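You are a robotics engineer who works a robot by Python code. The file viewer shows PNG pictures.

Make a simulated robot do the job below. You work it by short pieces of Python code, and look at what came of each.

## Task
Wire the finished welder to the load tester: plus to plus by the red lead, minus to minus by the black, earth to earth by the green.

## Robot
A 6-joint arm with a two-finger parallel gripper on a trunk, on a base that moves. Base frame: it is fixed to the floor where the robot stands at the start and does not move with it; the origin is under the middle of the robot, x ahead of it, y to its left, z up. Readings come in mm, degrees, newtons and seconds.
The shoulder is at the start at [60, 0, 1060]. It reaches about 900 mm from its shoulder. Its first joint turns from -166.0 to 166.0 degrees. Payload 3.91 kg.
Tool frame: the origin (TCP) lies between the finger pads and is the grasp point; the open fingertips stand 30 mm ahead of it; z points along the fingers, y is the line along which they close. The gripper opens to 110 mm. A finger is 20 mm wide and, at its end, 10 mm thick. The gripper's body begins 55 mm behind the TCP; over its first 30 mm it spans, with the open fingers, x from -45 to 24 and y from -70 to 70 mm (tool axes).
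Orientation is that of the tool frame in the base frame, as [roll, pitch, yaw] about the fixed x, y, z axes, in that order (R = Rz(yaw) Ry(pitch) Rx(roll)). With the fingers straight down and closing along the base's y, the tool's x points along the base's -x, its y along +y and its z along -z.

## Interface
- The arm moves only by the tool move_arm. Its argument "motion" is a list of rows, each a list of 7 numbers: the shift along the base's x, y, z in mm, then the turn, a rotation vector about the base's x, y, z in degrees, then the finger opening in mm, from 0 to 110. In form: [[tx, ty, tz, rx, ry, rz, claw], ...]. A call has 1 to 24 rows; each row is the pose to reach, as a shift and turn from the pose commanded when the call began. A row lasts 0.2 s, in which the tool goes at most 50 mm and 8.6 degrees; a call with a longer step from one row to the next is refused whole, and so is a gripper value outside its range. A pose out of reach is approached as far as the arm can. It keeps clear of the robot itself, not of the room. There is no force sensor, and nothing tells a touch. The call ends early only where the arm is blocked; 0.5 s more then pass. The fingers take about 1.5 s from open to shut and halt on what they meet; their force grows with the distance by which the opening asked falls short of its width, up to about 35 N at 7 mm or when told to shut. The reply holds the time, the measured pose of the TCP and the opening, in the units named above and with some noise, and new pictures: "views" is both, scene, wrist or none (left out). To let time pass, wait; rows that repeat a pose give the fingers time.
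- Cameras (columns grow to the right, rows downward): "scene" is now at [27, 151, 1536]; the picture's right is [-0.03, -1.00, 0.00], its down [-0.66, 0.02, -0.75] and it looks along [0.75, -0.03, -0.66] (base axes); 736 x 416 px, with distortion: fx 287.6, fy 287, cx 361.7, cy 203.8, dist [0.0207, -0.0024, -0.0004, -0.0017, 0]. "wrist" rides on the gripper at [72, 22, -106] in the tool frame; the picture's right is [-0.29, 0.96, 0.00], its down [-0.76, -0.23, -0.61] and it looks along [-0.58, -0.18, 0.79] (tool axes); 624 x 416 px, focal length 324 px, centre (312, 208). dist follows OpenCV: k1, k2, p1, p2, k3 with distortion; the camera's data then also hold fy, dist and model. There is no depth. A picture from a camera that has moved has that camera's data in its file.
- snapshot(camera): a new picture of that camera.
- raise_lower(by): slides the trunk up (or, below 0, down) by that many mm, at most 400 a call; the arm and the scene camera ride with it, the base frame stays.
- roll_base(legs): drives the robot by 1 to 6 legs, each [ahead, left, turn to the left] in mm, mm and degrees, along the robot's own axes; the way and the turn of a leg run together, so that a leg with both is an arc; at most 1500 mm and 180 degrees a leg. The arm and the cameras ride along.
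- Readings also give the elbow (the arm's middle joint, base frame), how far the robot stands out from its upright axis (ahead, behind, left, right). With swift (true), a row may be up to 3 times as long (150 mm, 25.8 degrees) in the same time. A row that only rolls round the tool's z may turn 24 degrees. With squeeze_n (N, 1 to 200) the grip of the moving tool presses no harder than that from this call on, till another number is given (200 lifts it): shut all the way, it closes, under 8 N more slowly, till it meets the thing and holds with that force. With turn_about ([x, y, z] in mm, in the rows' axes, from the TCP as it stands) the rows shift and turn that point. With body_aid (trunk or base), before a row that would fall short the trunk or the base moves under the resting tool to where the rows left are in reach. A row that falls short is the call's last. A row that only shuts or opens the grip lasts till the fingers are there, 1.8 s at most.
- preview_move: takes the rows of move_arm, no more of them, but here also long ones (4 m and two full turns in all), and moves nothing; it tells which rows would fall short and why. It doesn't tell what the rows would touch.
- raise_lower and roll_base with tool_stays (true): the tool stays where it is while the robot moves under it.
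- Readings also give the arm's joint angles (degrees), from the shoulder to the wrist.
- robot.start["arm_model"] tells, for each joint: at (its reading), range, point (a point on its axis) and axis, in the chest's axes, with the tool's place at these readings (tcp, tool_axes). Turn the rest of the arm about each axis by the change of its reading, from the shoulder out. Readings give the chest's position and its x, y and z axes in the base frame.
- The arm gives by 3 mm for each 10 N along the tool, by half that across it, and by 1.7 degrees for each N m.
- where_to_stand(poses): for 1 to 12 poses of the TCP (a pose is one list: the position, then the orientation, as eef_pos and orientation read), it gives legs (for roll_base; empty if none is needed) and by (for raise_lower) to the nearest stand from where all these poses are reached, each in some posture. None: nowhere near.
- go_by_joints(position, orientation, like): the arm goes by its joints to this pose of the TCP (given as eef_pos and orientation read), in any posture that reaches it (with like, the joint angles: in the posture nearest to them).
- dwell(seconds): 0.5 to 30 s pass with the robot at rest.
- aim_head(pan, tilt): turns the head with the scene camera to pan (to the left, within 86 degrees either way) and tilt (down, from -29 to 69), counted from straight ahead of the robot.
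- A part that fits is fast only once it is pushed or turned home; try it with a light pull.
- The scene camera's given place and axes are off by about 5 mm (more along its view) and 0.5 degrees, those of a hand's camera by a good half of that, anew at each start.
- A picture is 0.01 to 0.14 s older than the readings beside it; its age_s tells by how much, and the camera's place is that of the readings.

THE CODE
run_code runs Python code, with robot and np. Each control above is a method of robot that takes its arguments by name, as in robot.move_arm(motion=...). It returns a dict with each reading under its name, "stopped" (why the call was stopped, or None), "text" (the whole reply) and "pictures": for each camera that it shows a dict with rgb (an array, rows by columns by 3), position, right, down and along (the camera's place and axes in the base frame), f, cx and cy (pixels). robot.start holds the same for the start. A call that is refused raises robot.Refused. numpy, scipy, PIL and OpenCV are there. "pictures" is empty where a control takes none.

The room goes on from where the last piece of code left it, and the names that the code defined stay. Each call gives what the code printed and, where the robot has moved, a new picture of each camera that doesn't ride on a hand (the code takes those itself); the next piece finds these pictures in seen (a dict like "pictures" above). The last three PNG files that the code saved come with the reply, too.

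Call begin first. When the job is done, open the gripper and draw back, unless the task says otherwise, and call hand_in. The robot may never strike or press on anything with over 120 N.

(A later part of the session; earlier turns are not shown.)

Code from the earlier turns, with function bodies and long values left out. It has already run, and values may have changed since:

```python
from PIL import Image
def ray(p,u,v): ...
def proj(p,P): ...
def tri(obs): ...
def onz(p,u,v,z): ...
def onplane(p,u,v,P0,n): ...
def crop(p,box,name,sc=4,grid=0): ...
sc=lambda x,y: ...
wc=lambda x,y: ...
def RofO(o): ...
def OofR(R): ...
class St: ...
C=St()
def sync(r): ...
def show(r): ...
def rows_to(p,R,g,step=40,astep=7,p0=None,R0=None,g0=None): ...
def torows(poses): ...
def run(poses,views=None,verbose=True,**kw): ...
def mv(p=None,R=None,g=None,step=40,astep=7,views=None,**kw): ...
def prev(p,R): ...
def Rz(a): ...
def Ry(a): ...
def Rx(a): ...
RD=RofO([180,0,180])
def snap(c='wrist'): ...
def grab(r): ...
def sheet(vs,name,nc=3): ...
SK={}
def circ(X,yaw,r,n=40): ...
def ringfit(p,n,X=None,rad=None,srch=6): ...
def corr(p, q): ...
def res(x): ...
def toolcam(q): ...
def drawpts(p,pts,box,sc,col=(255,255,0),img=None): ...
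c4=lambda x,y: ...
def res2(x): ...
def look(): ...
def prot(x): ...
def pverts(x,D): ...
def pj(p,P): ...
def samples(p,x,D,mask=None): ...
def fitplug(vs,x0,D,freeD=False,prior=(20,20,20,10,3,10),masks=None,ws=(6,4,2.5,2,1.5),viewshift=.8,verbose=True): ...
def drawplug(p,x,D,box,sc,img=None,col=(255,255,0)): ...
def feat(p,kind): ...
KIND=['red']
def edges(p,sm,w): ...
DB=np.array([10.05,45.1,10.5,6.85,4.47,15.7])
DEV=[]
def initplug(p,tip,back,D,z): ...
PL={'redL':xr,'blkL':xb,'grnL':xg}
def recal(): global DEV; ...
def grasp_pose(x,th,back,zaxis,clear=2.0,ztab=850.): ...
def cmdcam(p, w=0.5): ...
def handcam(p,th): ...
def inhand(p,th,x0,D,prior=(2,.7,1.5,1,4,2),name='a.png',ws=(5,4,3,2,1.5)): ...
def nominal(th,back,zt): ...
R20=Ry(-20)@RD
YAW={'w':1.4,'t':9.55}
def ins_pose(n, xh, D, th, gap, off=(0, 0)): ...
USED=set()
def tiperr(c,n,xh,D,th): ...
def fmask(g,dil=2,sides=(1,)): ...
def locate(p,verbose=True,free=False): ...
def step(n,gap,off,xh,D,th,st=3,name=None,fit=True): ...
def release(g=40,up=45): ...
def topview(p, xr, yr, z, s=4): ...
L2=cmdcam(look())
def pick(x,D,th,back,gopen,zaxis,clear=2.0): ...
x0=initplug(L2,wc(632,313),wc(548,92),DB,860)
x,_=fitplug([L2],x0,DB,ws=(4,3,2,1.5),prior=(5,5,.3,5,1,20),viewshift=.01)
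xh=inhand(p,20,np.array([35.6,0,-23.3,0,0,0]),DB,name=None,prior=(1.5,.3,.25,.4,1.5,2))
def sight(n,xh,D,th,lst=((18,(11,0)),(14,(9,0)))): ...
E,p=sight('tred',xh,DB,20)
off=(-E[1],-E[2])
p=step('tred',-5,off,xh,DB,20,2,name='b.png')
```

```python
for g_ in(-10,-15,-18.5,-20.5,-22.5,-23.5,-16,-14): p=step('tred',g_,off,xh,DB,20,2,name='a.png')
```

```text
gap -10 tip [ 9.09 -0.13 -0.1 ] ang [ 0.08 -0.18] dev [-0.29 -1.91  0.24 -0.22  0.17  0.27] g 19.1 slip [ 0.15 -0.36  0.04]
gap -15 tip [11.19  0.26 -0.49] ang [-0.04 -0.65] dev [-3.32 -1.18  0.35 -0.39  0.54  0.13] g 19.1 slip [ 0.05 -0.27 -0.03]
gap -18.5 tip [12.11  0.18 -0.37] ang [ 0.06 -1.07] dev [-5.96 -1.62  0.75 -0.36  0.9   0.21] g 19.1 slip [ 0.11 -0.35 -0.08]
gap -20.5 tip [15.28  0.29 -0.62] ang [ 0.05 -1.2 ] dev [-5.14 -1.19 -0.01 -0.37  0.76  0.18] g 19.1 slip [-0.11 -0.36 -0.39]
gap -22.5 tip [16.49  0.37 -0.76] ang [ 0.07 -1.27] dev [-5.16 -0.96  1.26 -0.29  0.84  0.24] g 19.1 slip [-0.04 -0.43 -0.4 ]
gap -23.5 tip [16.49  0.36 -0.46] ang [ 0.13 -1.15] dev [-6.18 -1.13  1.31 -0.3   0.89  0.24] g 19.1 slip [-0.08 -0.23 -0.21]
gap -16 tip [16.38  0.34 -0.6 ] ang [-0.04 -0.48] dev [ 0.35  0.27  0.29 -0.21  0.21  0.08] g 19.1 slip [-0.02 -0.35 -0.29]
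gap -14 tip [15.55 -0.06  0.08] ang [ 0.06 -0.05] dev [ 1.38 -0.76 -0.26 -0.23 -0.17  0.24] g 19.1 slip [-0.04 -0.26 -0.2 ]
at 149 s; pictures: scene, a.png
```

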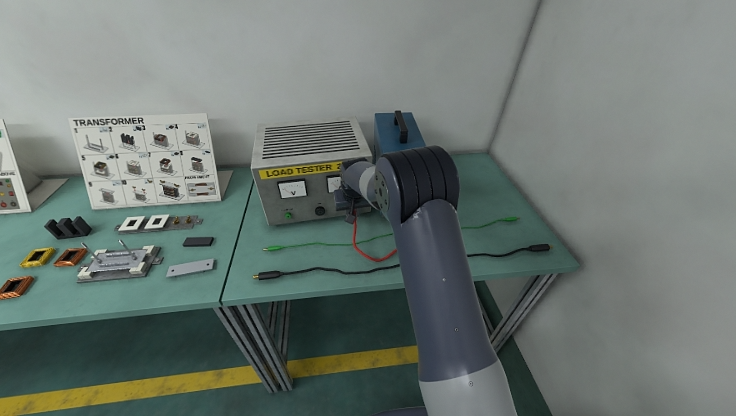

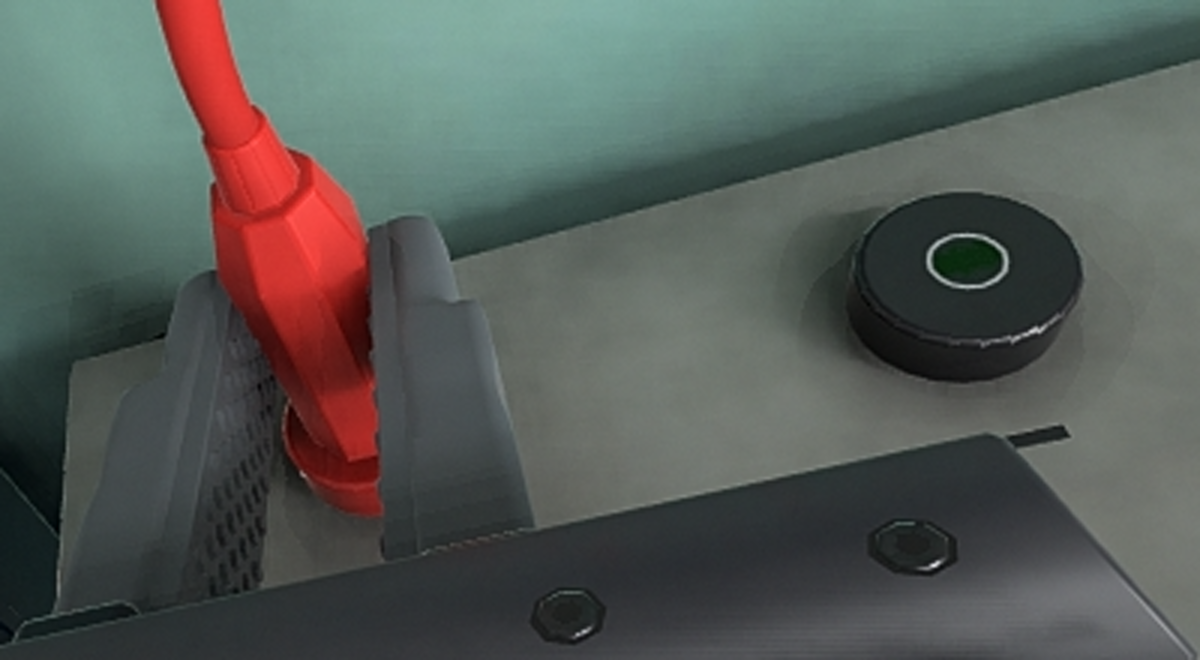

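```python
for g_ in(-21.5,-16.4): p=step('tred',g_,off,xh,DB,20,2)
release()
mv([690,330,985],Rz(-15)@Ry(-18)@RD,g=80)
p=look(); c=locate(p); crop(p,(0,0,624,416),'a.png',2,50)
x,_=fitplug([c],np.r_[SK['tred'],9.55,0,0],DB,prior=(3,.4,.4,1,1,5),masks=[fmask(80,2,(-1,1))],viewshift=.01,ws=(3,2,1.5)); print(x[:3]-SK['tred'])
mv([600,450,1010],Rz(45)@R20,g=60)
mv([555,525,945],Rz(96)@Ry(-15)@RD,g=60); L2=cmdcam(look()); crop(L2,(0,0,624,416),'b.png',2,50)
KIND[0]='blk'
x,_=fitplug([L2],np.r_[PL['blkL'][:2],860,96.3,0,0],DB,ws=(4,3,2,1.5),prior=(5,5,.3,5,1,20),viewshift=.01)
Image.fromarray(drawplug(L2,x,DB,(160,0,480,280),3)).save('c.png')
```

```text
gap -21.5 tip [16.24  0.1  -0.46] ang [ 0.11 -0.92] dev [-4.77 -1.38  0.84 -0.34  0.6   0.19] g 19.1 slip [ 0.04 -0.42 -0.27]
gap -16.4 tip [15.88  0.07 -0.38] ang [ 0.12 -0.75] dev [-0.03 -1.25  0.34 -0.2   0.28  0.23] g 19.1 slip [-0.02 -0.45 -0.47]
t 154.5 pos [728.3, 314.5, 973.6] ori [180.0, 20.1, -170.9] g 40.3 J [-15.3, 49.8, 0.0, 61.5, -2.9, 48.7, 8.2] stopped None
t 155.9 pos [690.8, 328.6, 984.2] ori [-179.8, 17.7, 165.0] g 80.4 J [-20.5, 46.6, 0.0, 64.8, -12.8, 54.8, 42.1] stopped None
  ring tblk [0.84 0.14] 5.29 9.6
pose [771.68 320.8  904.72   9.68  -0.71  -1.36] sd [0.54 0.2  0.34 0.48 0.75 2.33] D [10.05 45.1  10.5   6.85  4.47 15.7 ] sh [ 0. -0.] n [53] rms 0.26
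[ 0.24  0.4  -0.31]
t 158.7 pos [598.8, 449.7, 1009.8] ori [-179.8, 19.6, -135.1] g 60.4 J [-29.7, 38.0, 0.0, 75.3, 6.6, 47.7, -18.6] stopped None
t 160.8 pos [554.0, 524.5, 945.2] ori [-179.9, 14.7, -83.8] g 60.4 J [-35.7, 49.3, 0.0, 67.0, 15.3, 57.1, -67.8] stopped None
pose [551.96 573.83 859.91  96.21  -0.    -2.34] sd [0.06 0.29 0.29 0.13 0.48 0.89] D [10.05 45.1  10.5   6.85  4.47 15.7 ] sh [-0. -0.] n [87] rms 0.12
at 161 s; pictures: scene, a.png, b.png, c.png
```

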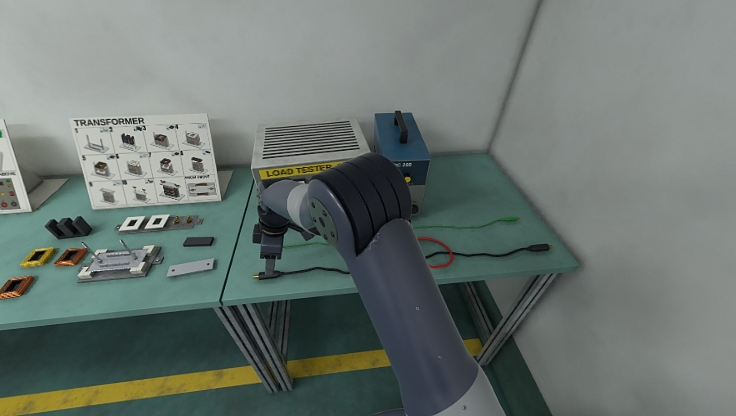

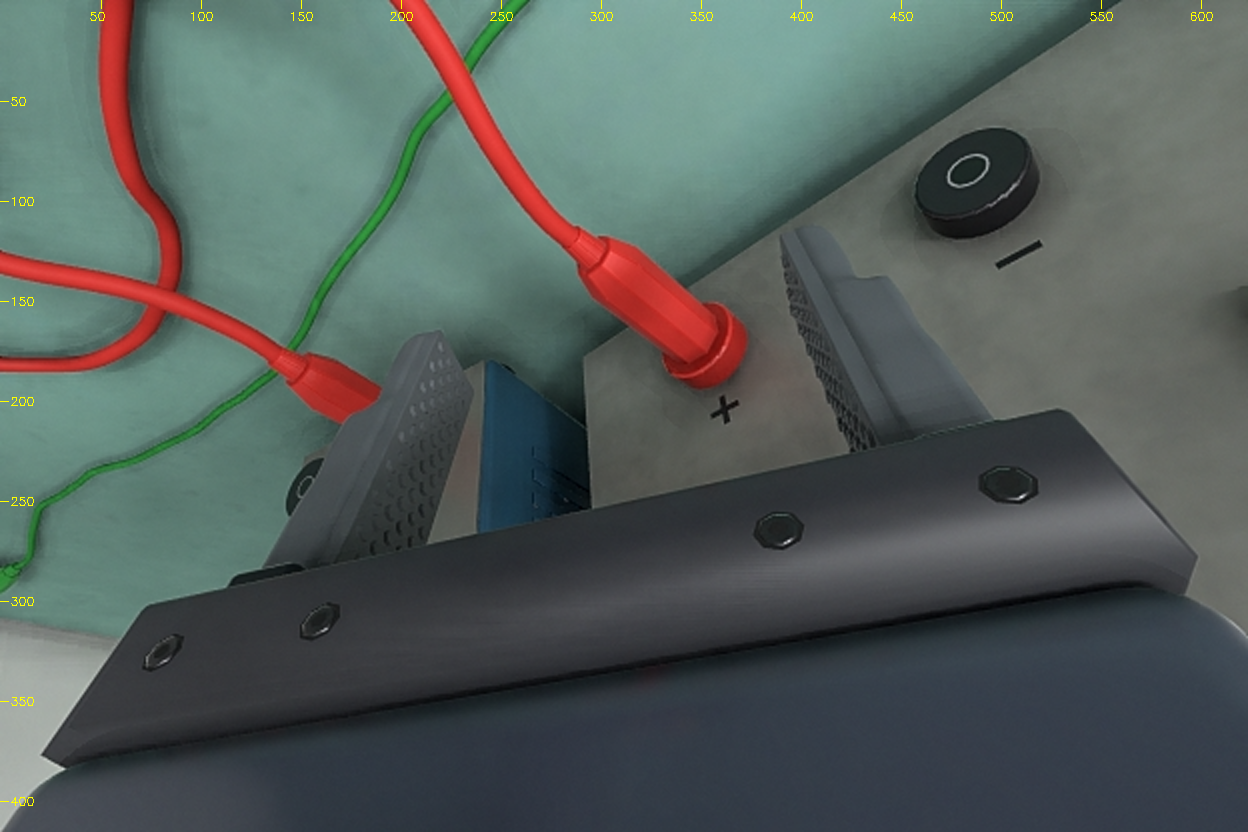

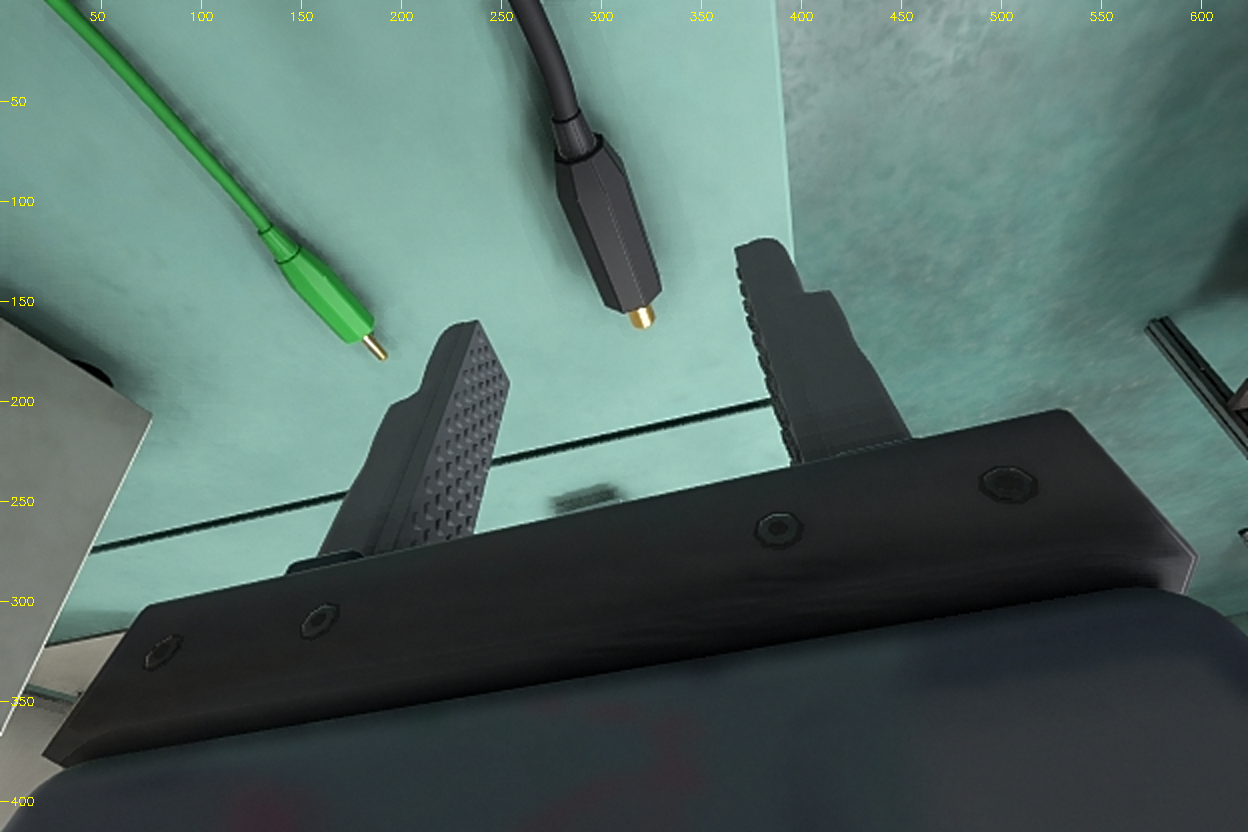

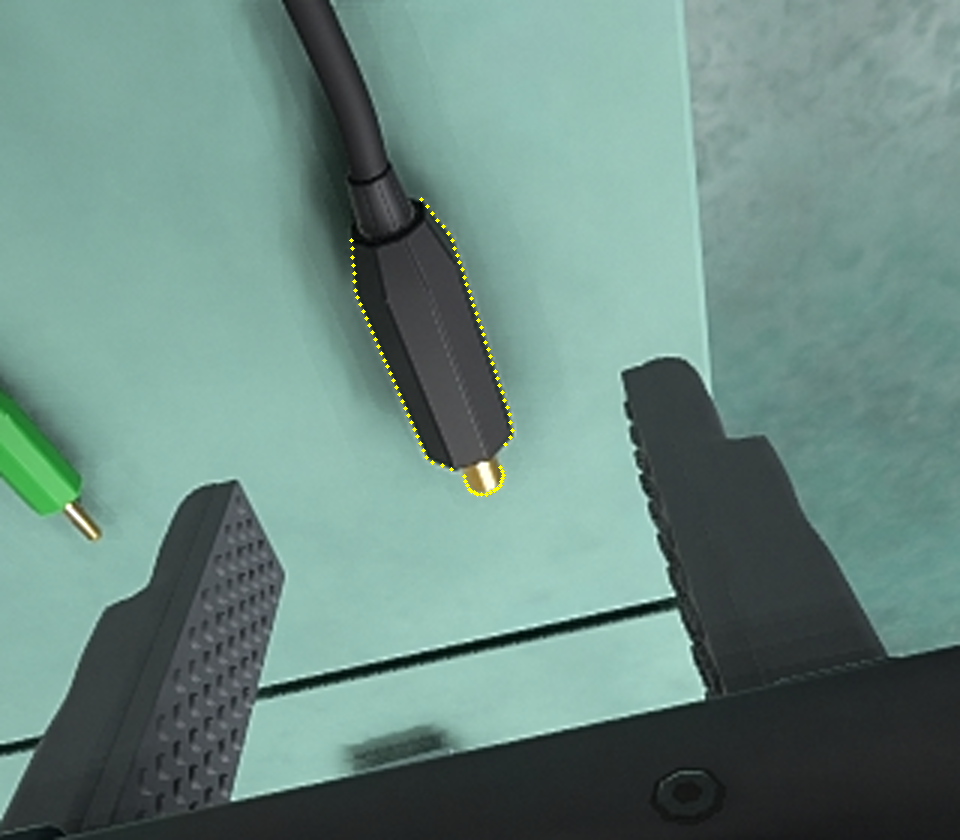

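```python
_fm=fmask
def fmask(g,dil=2,sides=None):
    if sides is None: sides=(-1,1) if KIND[0]=='blk' else (1,)
    return _fm(g,dil,sides)
xh=pick(x,DB,20,27,40,860)
```

```text
pose [551.73 574.21 859.76  96.19   0.08  -1.91] sd [0.06 0.3  0.25 0.11 0.3  0.89] D [10.05 45.1  10.5   6.85  4.47 15.7 ] sh [-0. -0.] n [94] rms 0.2
dev [ 0.27 -0.35  0.42]
t 165.7 pos [556.2, 539.7, 883.7] ori [179.9, 19.9, -84.0] g 19.1 J [-35.2, 55.6, 0.0, 68.2, 23.4, 48.6, -75.0] stopped None
nominal [ 35.49   0.   -23.32   0.     0.     0.  ]
pose [ 35.38   0.01 -24.95   1.07   1.64  -0.47] sd [0.94 0.26 0.63 0.49 1.12 1.61] D [10.05 45.1  10.5   6.85  4.47 15.7 ] sh [ 0. -0.] n [25] rms 0.28
t 167.9 pos [554.9, 538.5, 923.9] ori [179.9, 19.9, -84.0] g 19.1 J [-35.2, 51.8, 0.0, 67.7, 22.0, 52.7, -72.9] stopped None
pose [ 35.94   0.13 -25.01   0.39   0.43  -0.78] sd [0.57 0.2  0.41 0.25 0.76 1.29] D [10.05 45.1  10.5   6.85  4.47 15.7 ] sh [ 0. -0.] n [33] rms 0.21
at 168 s; pictures: scene, a.png, b.png, c.png
```

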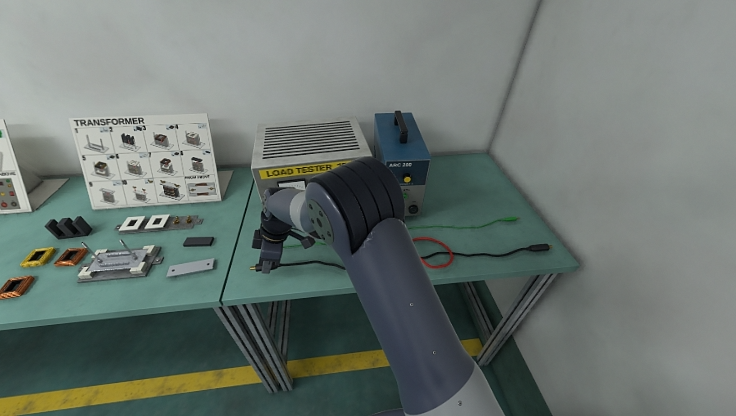

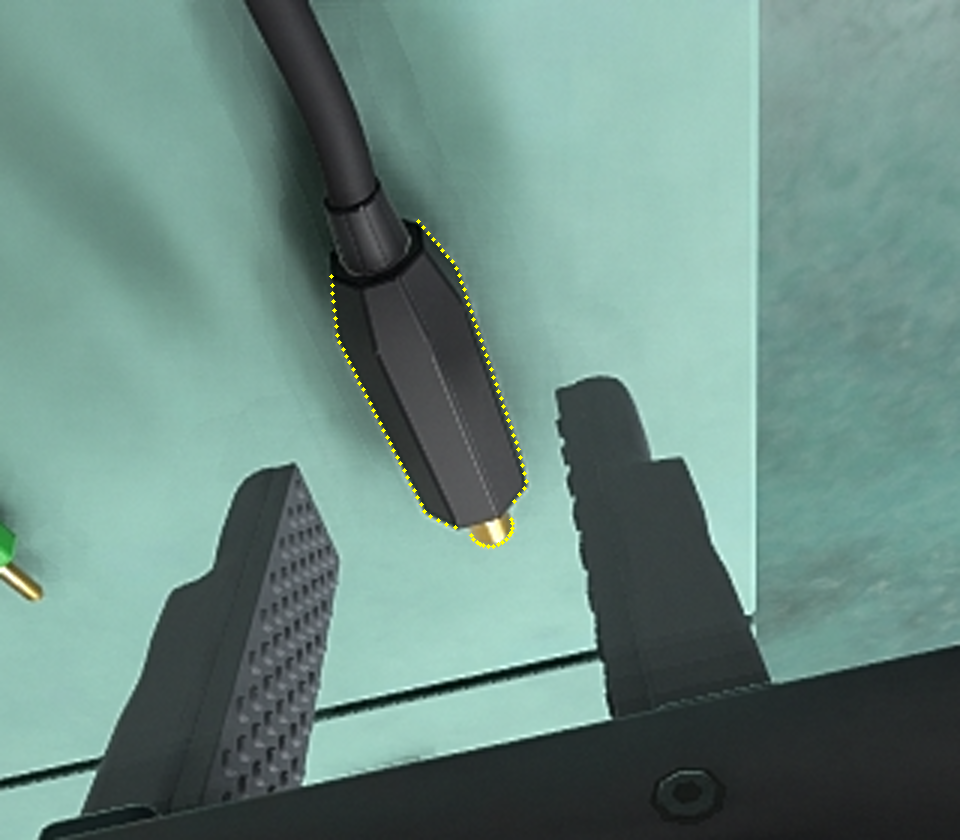

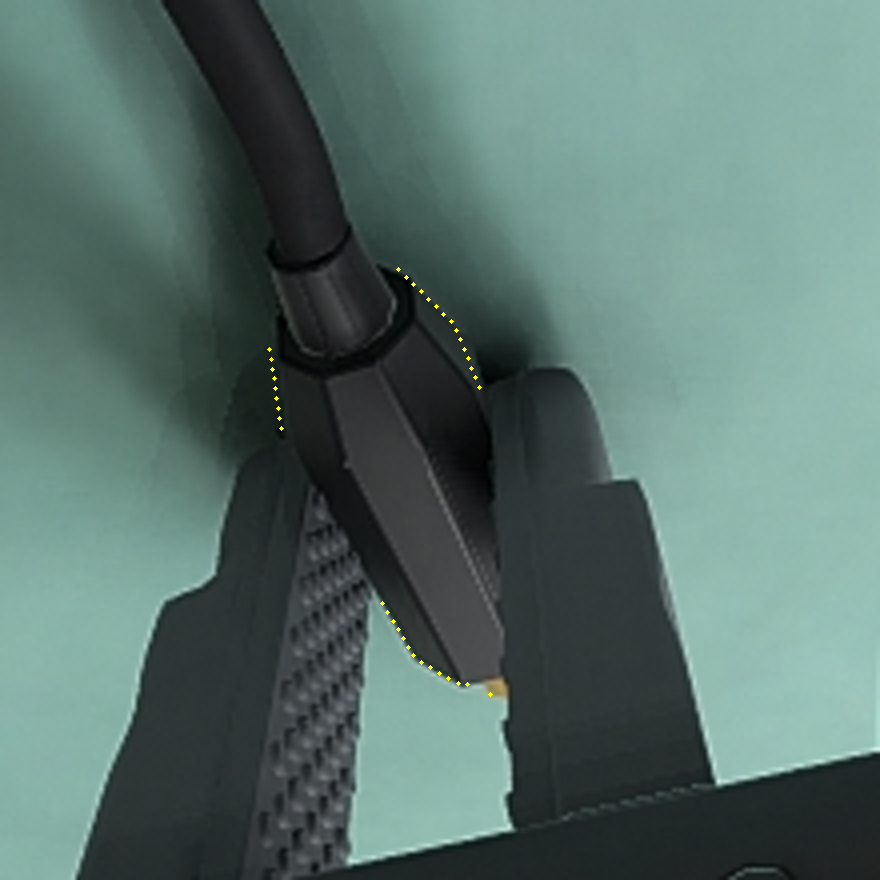

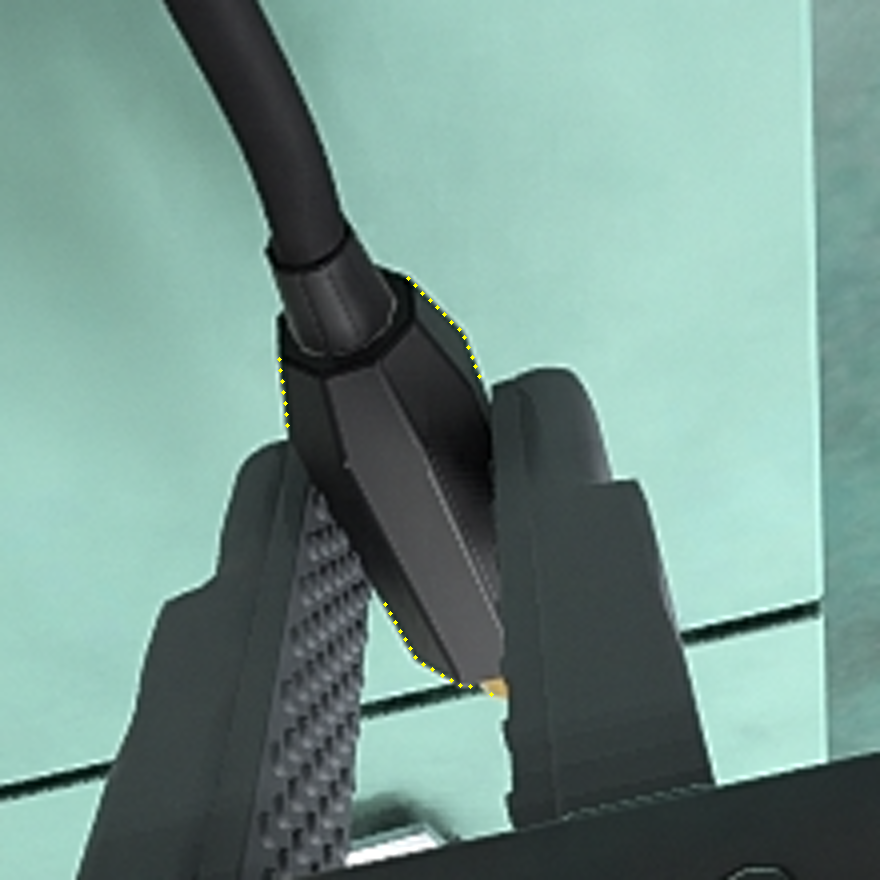

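```python
mv([575,500,960],Rz(85)@R20,step=15,astep=4)
mv([620,440,965],Rz(45)@R20,step=15,astep=4)
mv([640,400,960],Rz(9.55)@R20,step=15,astep=4)
p=look()
xh=inhand(p,20,np.array([35.2,0.1,-24.1,0,0,0]),DB,name='a.png',prior=(1.5,.3,.3,.4,1.,2))
E,p=sight('tblk',xh,DB,20); print(E)
```

```text
t 169.6 pos [574.9, 499.2, 961.3] ori [179.8, 20.0, -94.9] g 19.1 J [-31.3, 46.3, 0.0, 70.5, 20.4, 53.0, -64.3] stopped None
t 172.1 pos [620.2, 438.5, 965.2] ori [179.9, 20.0, -134.8] g 19.1 J [-27.3, 43.5, 0.0, 75.1, 9.0, 42.6, -23.1] stopped None
t 174.4 pos [640.6, 399.3, 960.5] ori [-180.0, 20.1, -170.5] g 19.1 J [-27.2, 43.8, 0.0, 75.3, -9.1, 42.1, 23.9] stopped None
pose [ 34.67   0.27 -24.46   0.25  -0.85  -1.15] sd [0.42 0.13 0.24 0.2  0.57 1.13] D [10.05 45.1  10.5   6.85  4.47 15.7 ] sh [ 0. -0.] n [34] rms 0.19
  ring tblk [ 2.44 -0.35] 5.23 6.4
  ring tgrn [ 3.45 -1.05] 2.83 9.5
err [ 0.62 -2.49  0.27] [-0.18  0.03] [ 0.74 -1.56  0.94  0.13 -0.08 -0.19]
  ring tblk [ 1.76 -0.07] 5.14 5.6
  ring tgrn [ 2.66 -0.84] 2.84 8.9
err [ 0.56 -2.05 -0.26] [-0.16  0.02] [ 0.67 -1.62  0.02  0.19 -0.   -0.16]
[ 0.59 -2.27  0.01]
at 178 s; pictures: scene, a.png, b.png
```

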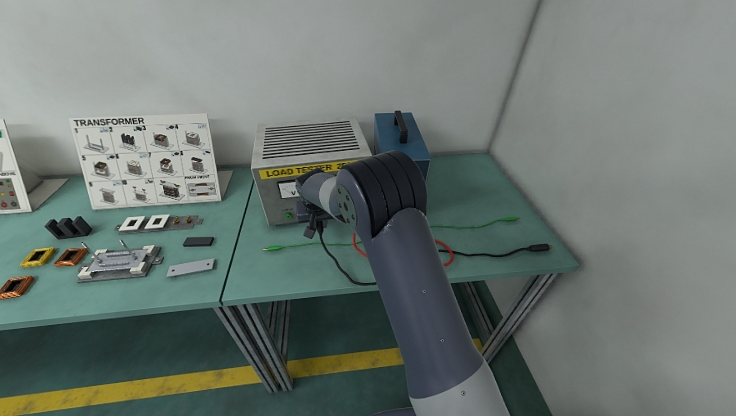

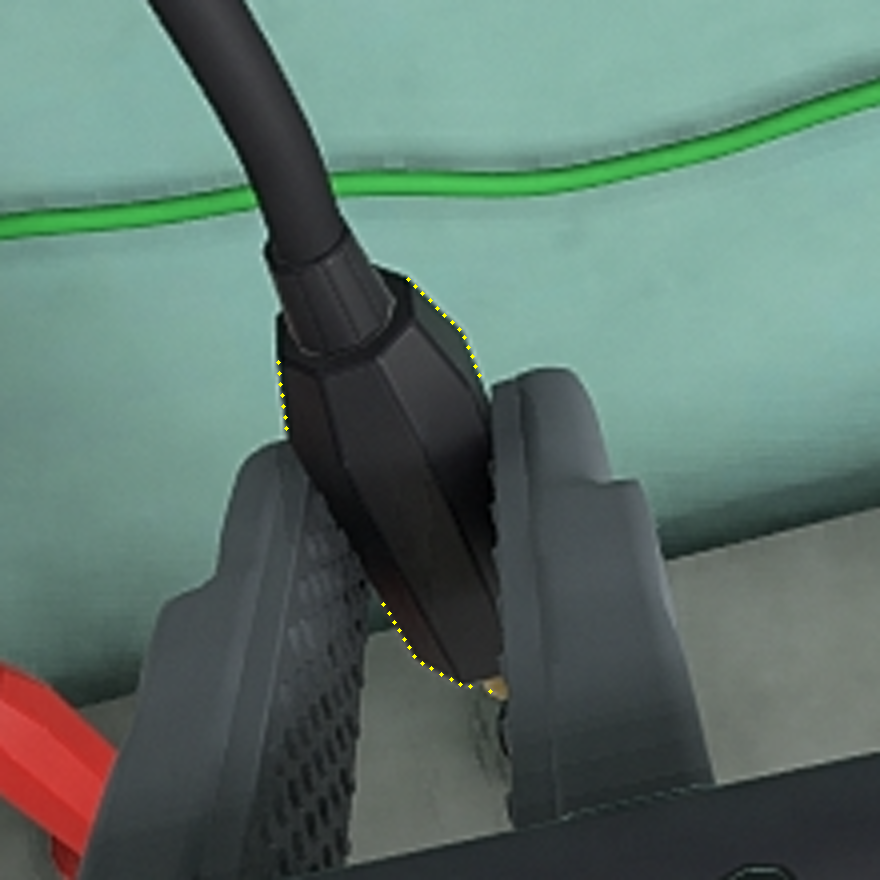

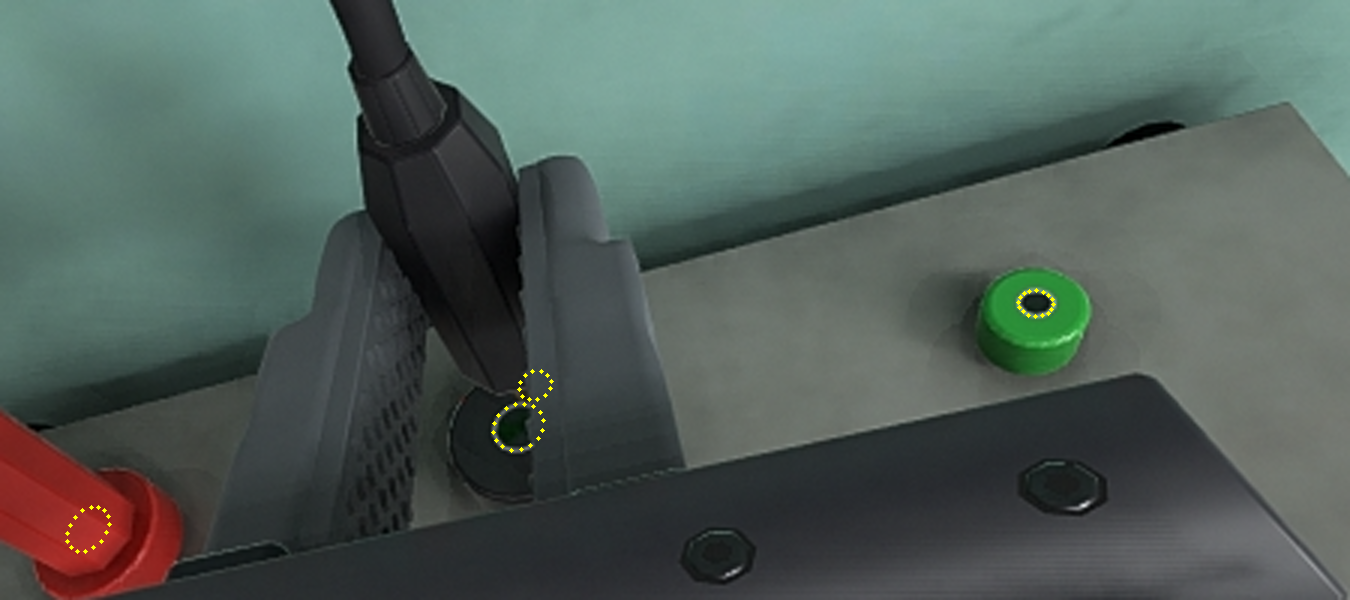

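```python
def aim(n,off,xh,D,th,gaps=(7,3),gain=.7):
    off=np.array(off,float)
    for gap in gaps:
        P,R=ins_pose(n,xh,D,th,gap,off); mv(P,R,step=8,verbose=False)
        p=look(); c=locate(p,False); e,a=tiperr(c,n,xh,D,th); print('aim',gap,e,a,off); off=off-gain*e[1:]
    return off
USED.add('tblk')
off=aim('tblk',-E[1:],xh,DB,20)
p=step('tblk',1.5,off,xh,DB,20,name='a.png',fit=False)
p=step('tblk',-2,off,xh,DB,20,2,fit=False)
p=step('tblk',-5,off,xh,DB,20,2,name='b.png',fit=False)
```

```text
aim 7 [-6.65  0.23 -0.44] [-0.14  0.  ] [ 2.27 -0.01]
aim 3 [-2.58  0.5   0.27] [-0.15  0.02] [2.1 0.3]
gap 1.5 tip [-1.13  0.36 -0.09] ang [-0.16  0.03] dev [-0.43 -0.69 -0.96  0.18  0.02 -0.25] g 19.1 slip [0. 0. 0.]
gap -2 tip [ 2.28 -0.22  0.17] ang [-0.25  0.09] dev [ 0.09 -0.98  0.14  0.27 -0.09 -0.21] g 19.1 slip [0. 0. 0.]
gap -5 tip [ 4.85  0.26 -0.66] ang [-0.08 -0.43] dev [ 0.71 -1.06  0.62  0.19  0.41 -0.08] g 19.1 slip [0. 0. 0.]
at 184 s; pictures: scene, a.png, b.png
```

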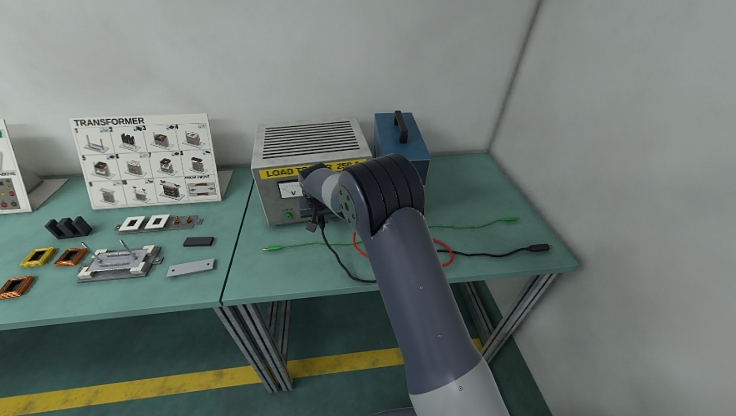

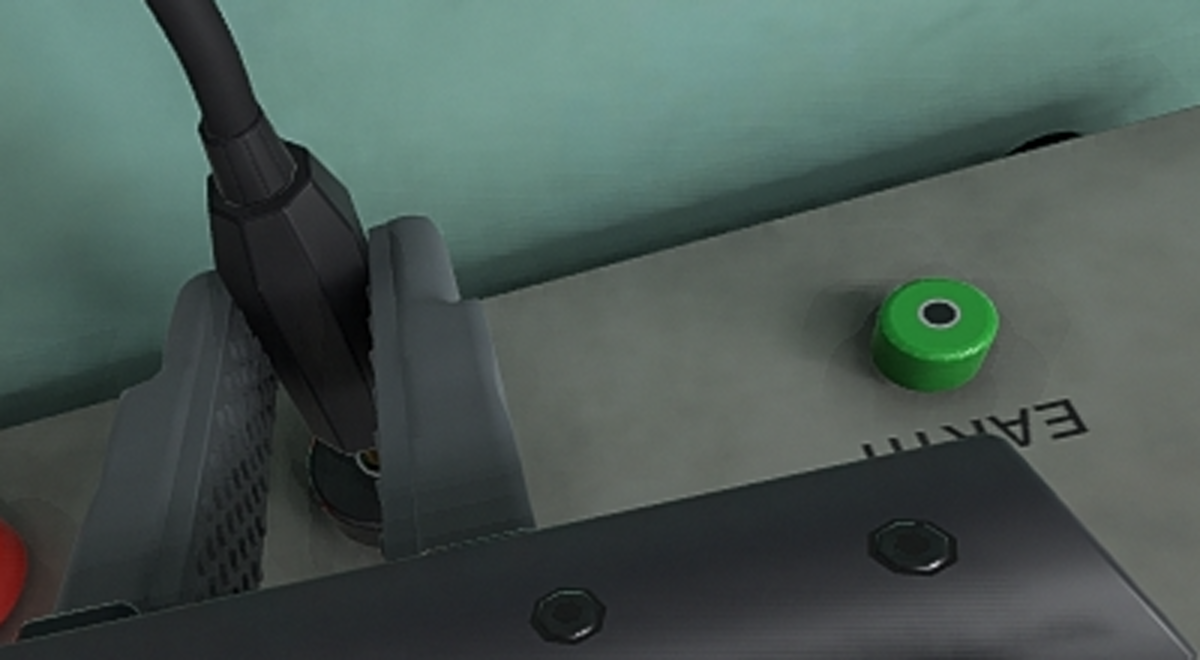

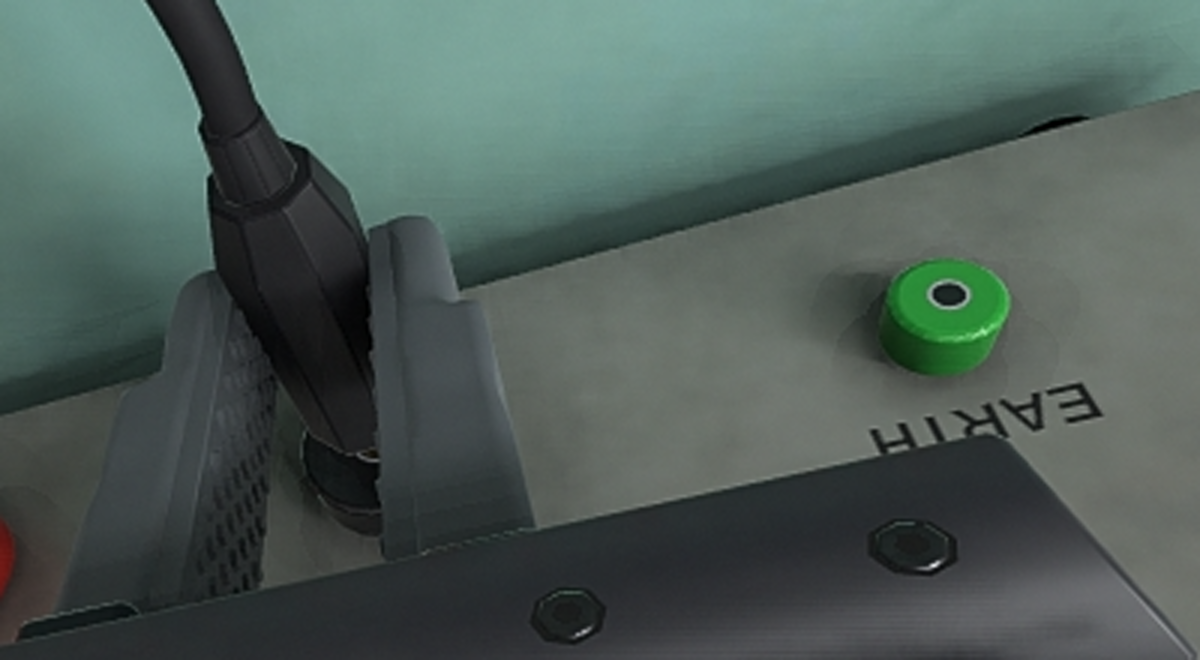

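```python
for g_ in(-10,-15,-18.5,-20.5,-22.5,-23.5,-16,-14.5,-21.5,-16.3): p=step('tblk',g_,off,xh,DB,20,2,name='a.png',fit=False)
```

```text
gap -10 tip [ 8.74  0.09 -0.31] ang [-0.1  -0.21] dev [-1.1  -1.21  0.02 -0.02  0.16 -0.07] g 19.1 slip [0. 0. 0.]
gap -15 tip [11.14  0.24 -0.54] ang [-0.21 -0.6 ] dev [-3.29 -1.8   0.01 -0.08  0.54 -0.24] g 19.1 slip [0. 0. 0.]
gap -18.5 tip [12.96  0.38 -0.61] ang [-0.16 -0.92] dev [-5.   -1.37  0.56 -0.33  0.93 -0.17] g 19.1 slip [0. 0. 0.]
gap -20.5 tip [16.21  0.24 -0.51] ang [-0.14 -0.76] dev [-3.94 -1.33  0.37 -0.19  0.75 -0.14] g 19.1 slip [0. 0. 0.]
gap -22.5 tip [16.31  0.15 -0.25] ang [ 0.02 -0.87] dev [-5.32 -1.86  1.23 -0.18  0.84 -0.03] g 19.1 slip [0. 0. 0.]
gap -23.5 tip [16.72  0.41 -0.56] ang [-0.01 -0.99] dev [-6.36 -1.23  0.86 -0.28  0.99 -0.02] g 19.1 slip [0. 0. 0.]
gap -16 tip [16.88  0.41 -0.58] ang [-0.09 -0.41] dev [ 1.45 -0.79  0.17 -0.16  0.43 -0.16] g 19.1 slip [0. 0. 0.]
gap -14.5 tip [16.19  0.19 -0.16] ang [-0.18 -0.22] dev [ 2.02 -0.39  0.61 -0.05  0.06 -0.12] g 19.1 slip [0. 0. 0.]
gap -21.5 tip [16.64  0.37 -0.59] ang [-0.13 -0.75] dev [-4.1  -1.11  1.02 -0.18  0.69 -0.15] g 19.1 slip [0. 0. 0.]
gap -16.3 tip [16.39  0.32 -0.41] ang [-0.09 -0.34] dev [ 0.02 -0.39  0.11 -0.02  0.33 -0.04] g 19.1 slip [0. 0. 0.]
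at 195 s; pictures: scene, a.png
```

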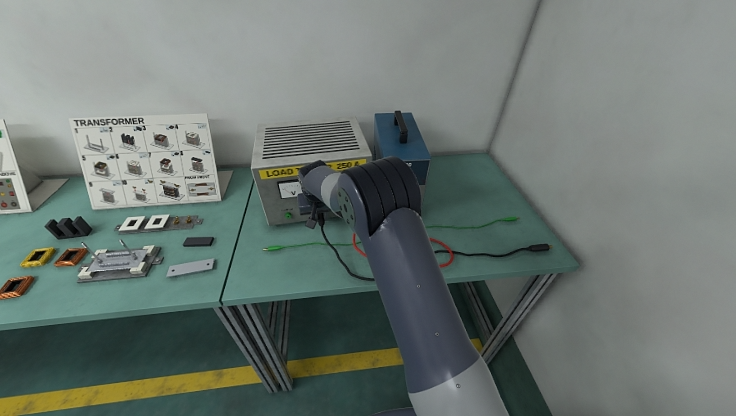

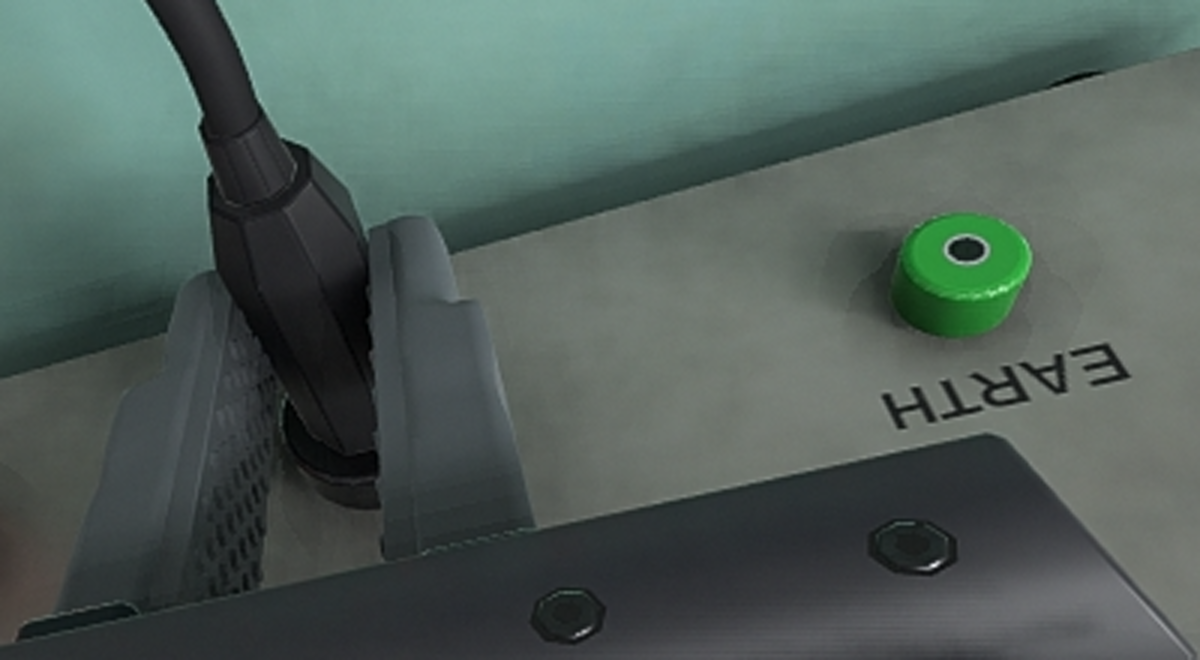

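```python
release()
mv([675,430,985],Rz(-15)@Ry(-18)@RD,g=80)
p=look(); c=locate(p); crop(p,(0,0,624,416),'a.png',2,50)
mv([600,300,1050],Rz(-10)@R20,g=60)
mv([600,-100,1040],Rz(-50)@R20)
mv([622,-215,945],Rz(-85)@Ry(-15)@RD,g=60); R2=cmdcam(look()); crop(R2,(0,0,624,416),'b.png',2,50)
crop(snap('scene'),(220,100,620,330),'c.png',3)
```

```text
t 198.0 pos [713.6, 414.6, 973.3] ori [-179.8, 20.9, -170.7] g 40.2 J [-25.4, 52.6, 0.0, 56.7, -7.6, 50.8, 20.2] stopped None
t 199.3 pos [674.2, 428.8, 986.2] ori [179.9, 18.2, 164.9] g 80.1 J [-30.3, 50.8, 0.0, 57.2, -14.9, 59.8, 51.9] stopped None
  ring wblk [0.58 0.2 ] 5.19 6.0
  ring tgrn [ 2.67 -0.98] 2.82 8.6
t 201.2 pos [601.4, 298.7, 1052.4] ori [179.9, 19.8, 169.8] g 60.1 J [-20.8, 27.3, 0.0, 84.3, -12.9, 51.7, 37.8] stopped None
t 204.3 pos [600.6, -100.9, 1040.0] ori [179.9, 19.8, 130.0] g 60.1 J [24.8, 33.5, 0.0, 77.0, -10.8, 51.9, 31.0] stopped None
t 206.0 pos [624.0, -217.1, 944.9] ori [-179.8, 14.9, 94.7] g 60.1 J [32.5, 56.0, 0.0, 54.4, -13.6, 61.2, 58.9] stopped None
at 206 s; pictures: scene, a.png, b.png, c.png
```

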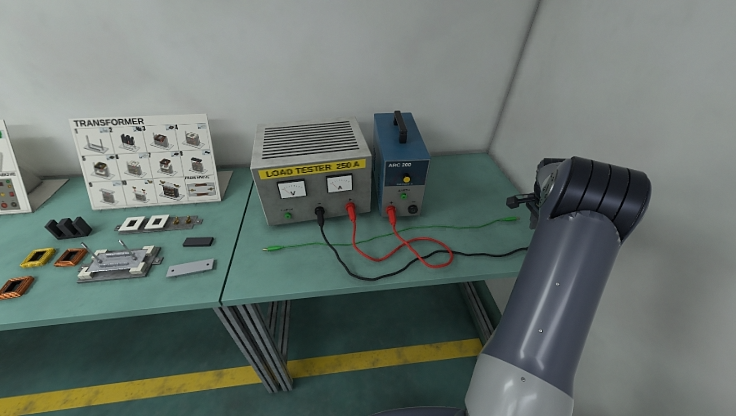

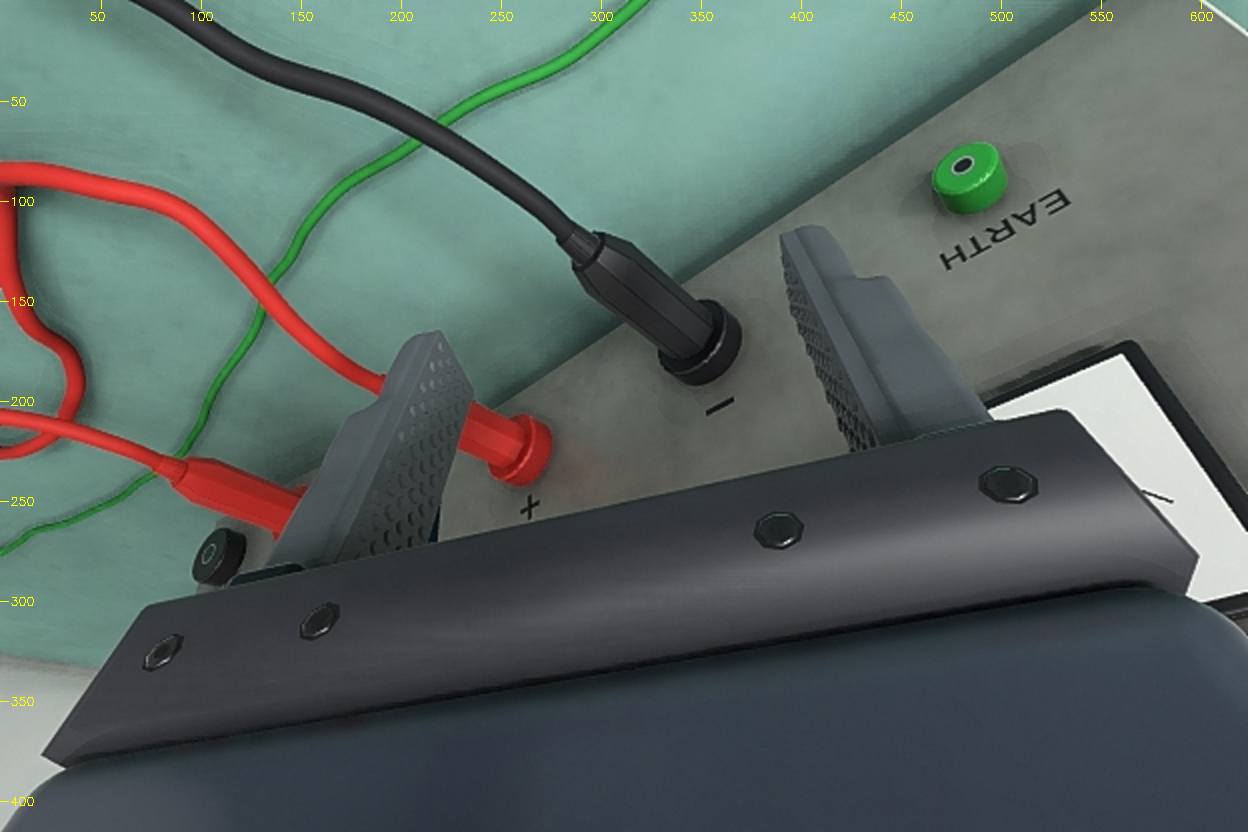

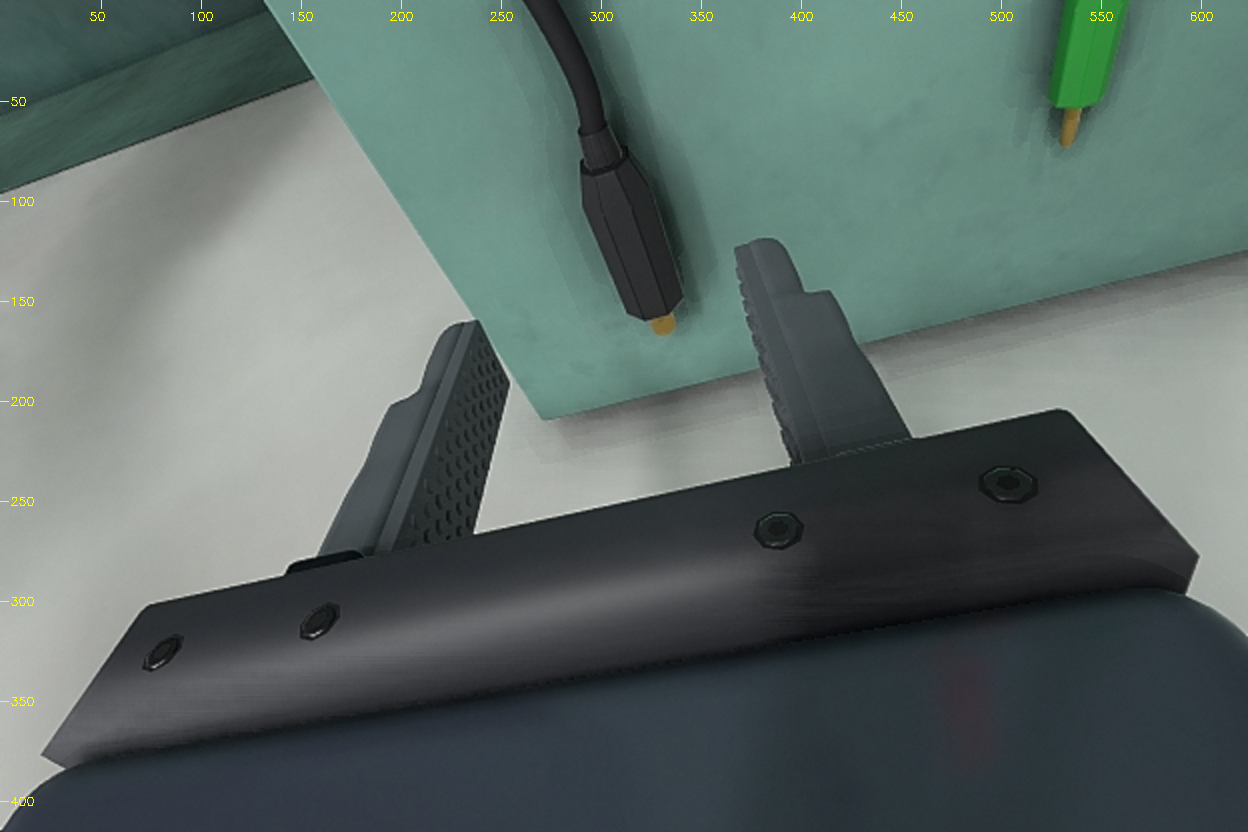

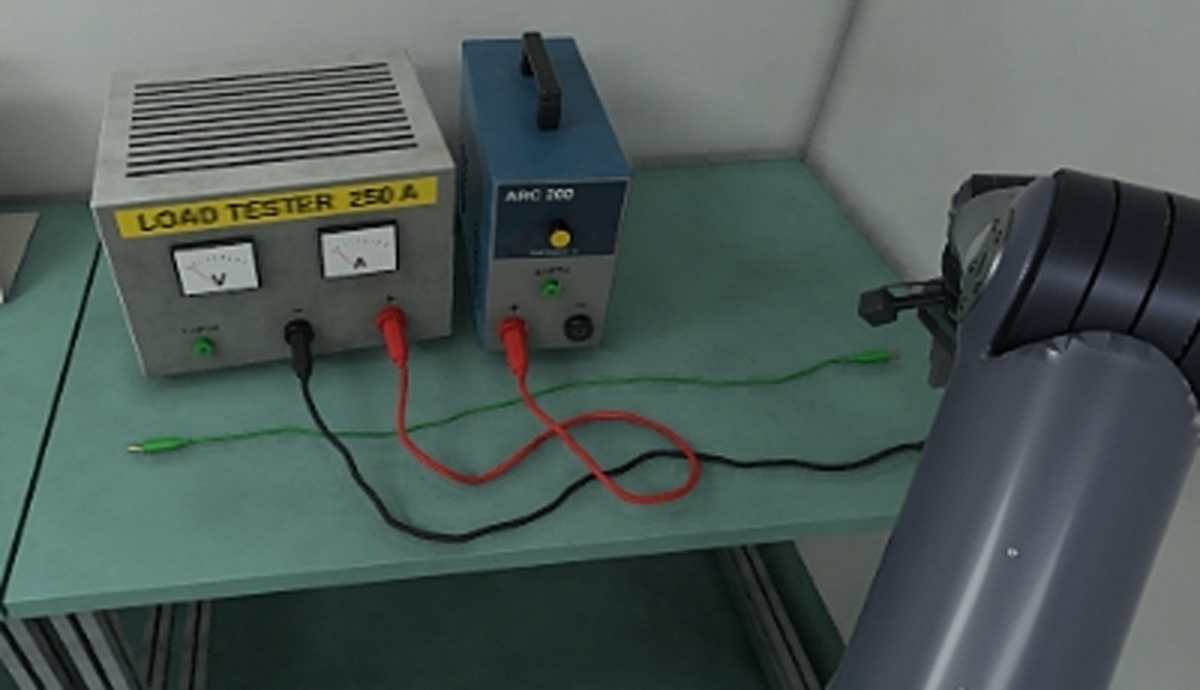

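```python
KIND[0]='blk'
x,_=fitplug([R2],np.r_[PL['blkR'][:2],860,PL['blkR'][3],0,0],DB,ws=(5,4,3,2,1.5),prior=(5,5,.3,5,1,20),viewshift=.01)
xh=pick(x,DB,20,27,40,860)
```

```text
pose [ 630.39 -269.36  859.82  -84.56    0.04   -4.1 ] sd [0.07 0.28 0.28 0.15 0.57 0.93] D [10.05 45.1  10.5   6.85  4.47 15.7 ] sh [-0. -0.] n [79] rms 0.25
pose [ 631.08 -269.07  859.8   -84.51    0.28   -6.65] sd [0.06 0.27 0.24 0.13 0.36 0.76] D [10.05 45.1  10.5   6.85  4.47 15.7 ] sh [-0. -0.] n [90] rms 0.26
dev [ 0.63 -0.6  -0.49]
t 211.0 pos [627.7, -234.4, 883.1] ori [-180.0, 19.8, 95.5] g 19.3 J [32.5, 62.1, 0.0, 55.1, -20.0, 52.1, 63.4] stopped None
nominal [ 35.49   0.   -23.32   0.     0.     0.  ]
pose [ 35.87  -0.22 -24.05   0.15   0.03  -0.17] sd [1.   0.27 0.64 0.29 1.21 1.62] D [10.05 45.1  10.5   6.85  4.47 15.7 ] sh [-0. -0.] n [22] rms 0.09
t 213.3 pos [628.5, -234.3, 923.0] ori [180.0, 19.8, 95.2] g 19.3 J [32.5, 58.6, 0.0, 54.3, -18.9, 56.2, 61.6] stopped None
pose [ 35.59  -0.15 -23.93   0.03  -0.12   0.41] sd [0.54 0.17 0.35 0.22 0.69 1.22] D [10.05 45.1  10.5   6.85  4.47 15.7 ] sh [0. 0.] n [34] rms 0.08
at 214 s; pictures: scene, a.png, b.png, c.png
```

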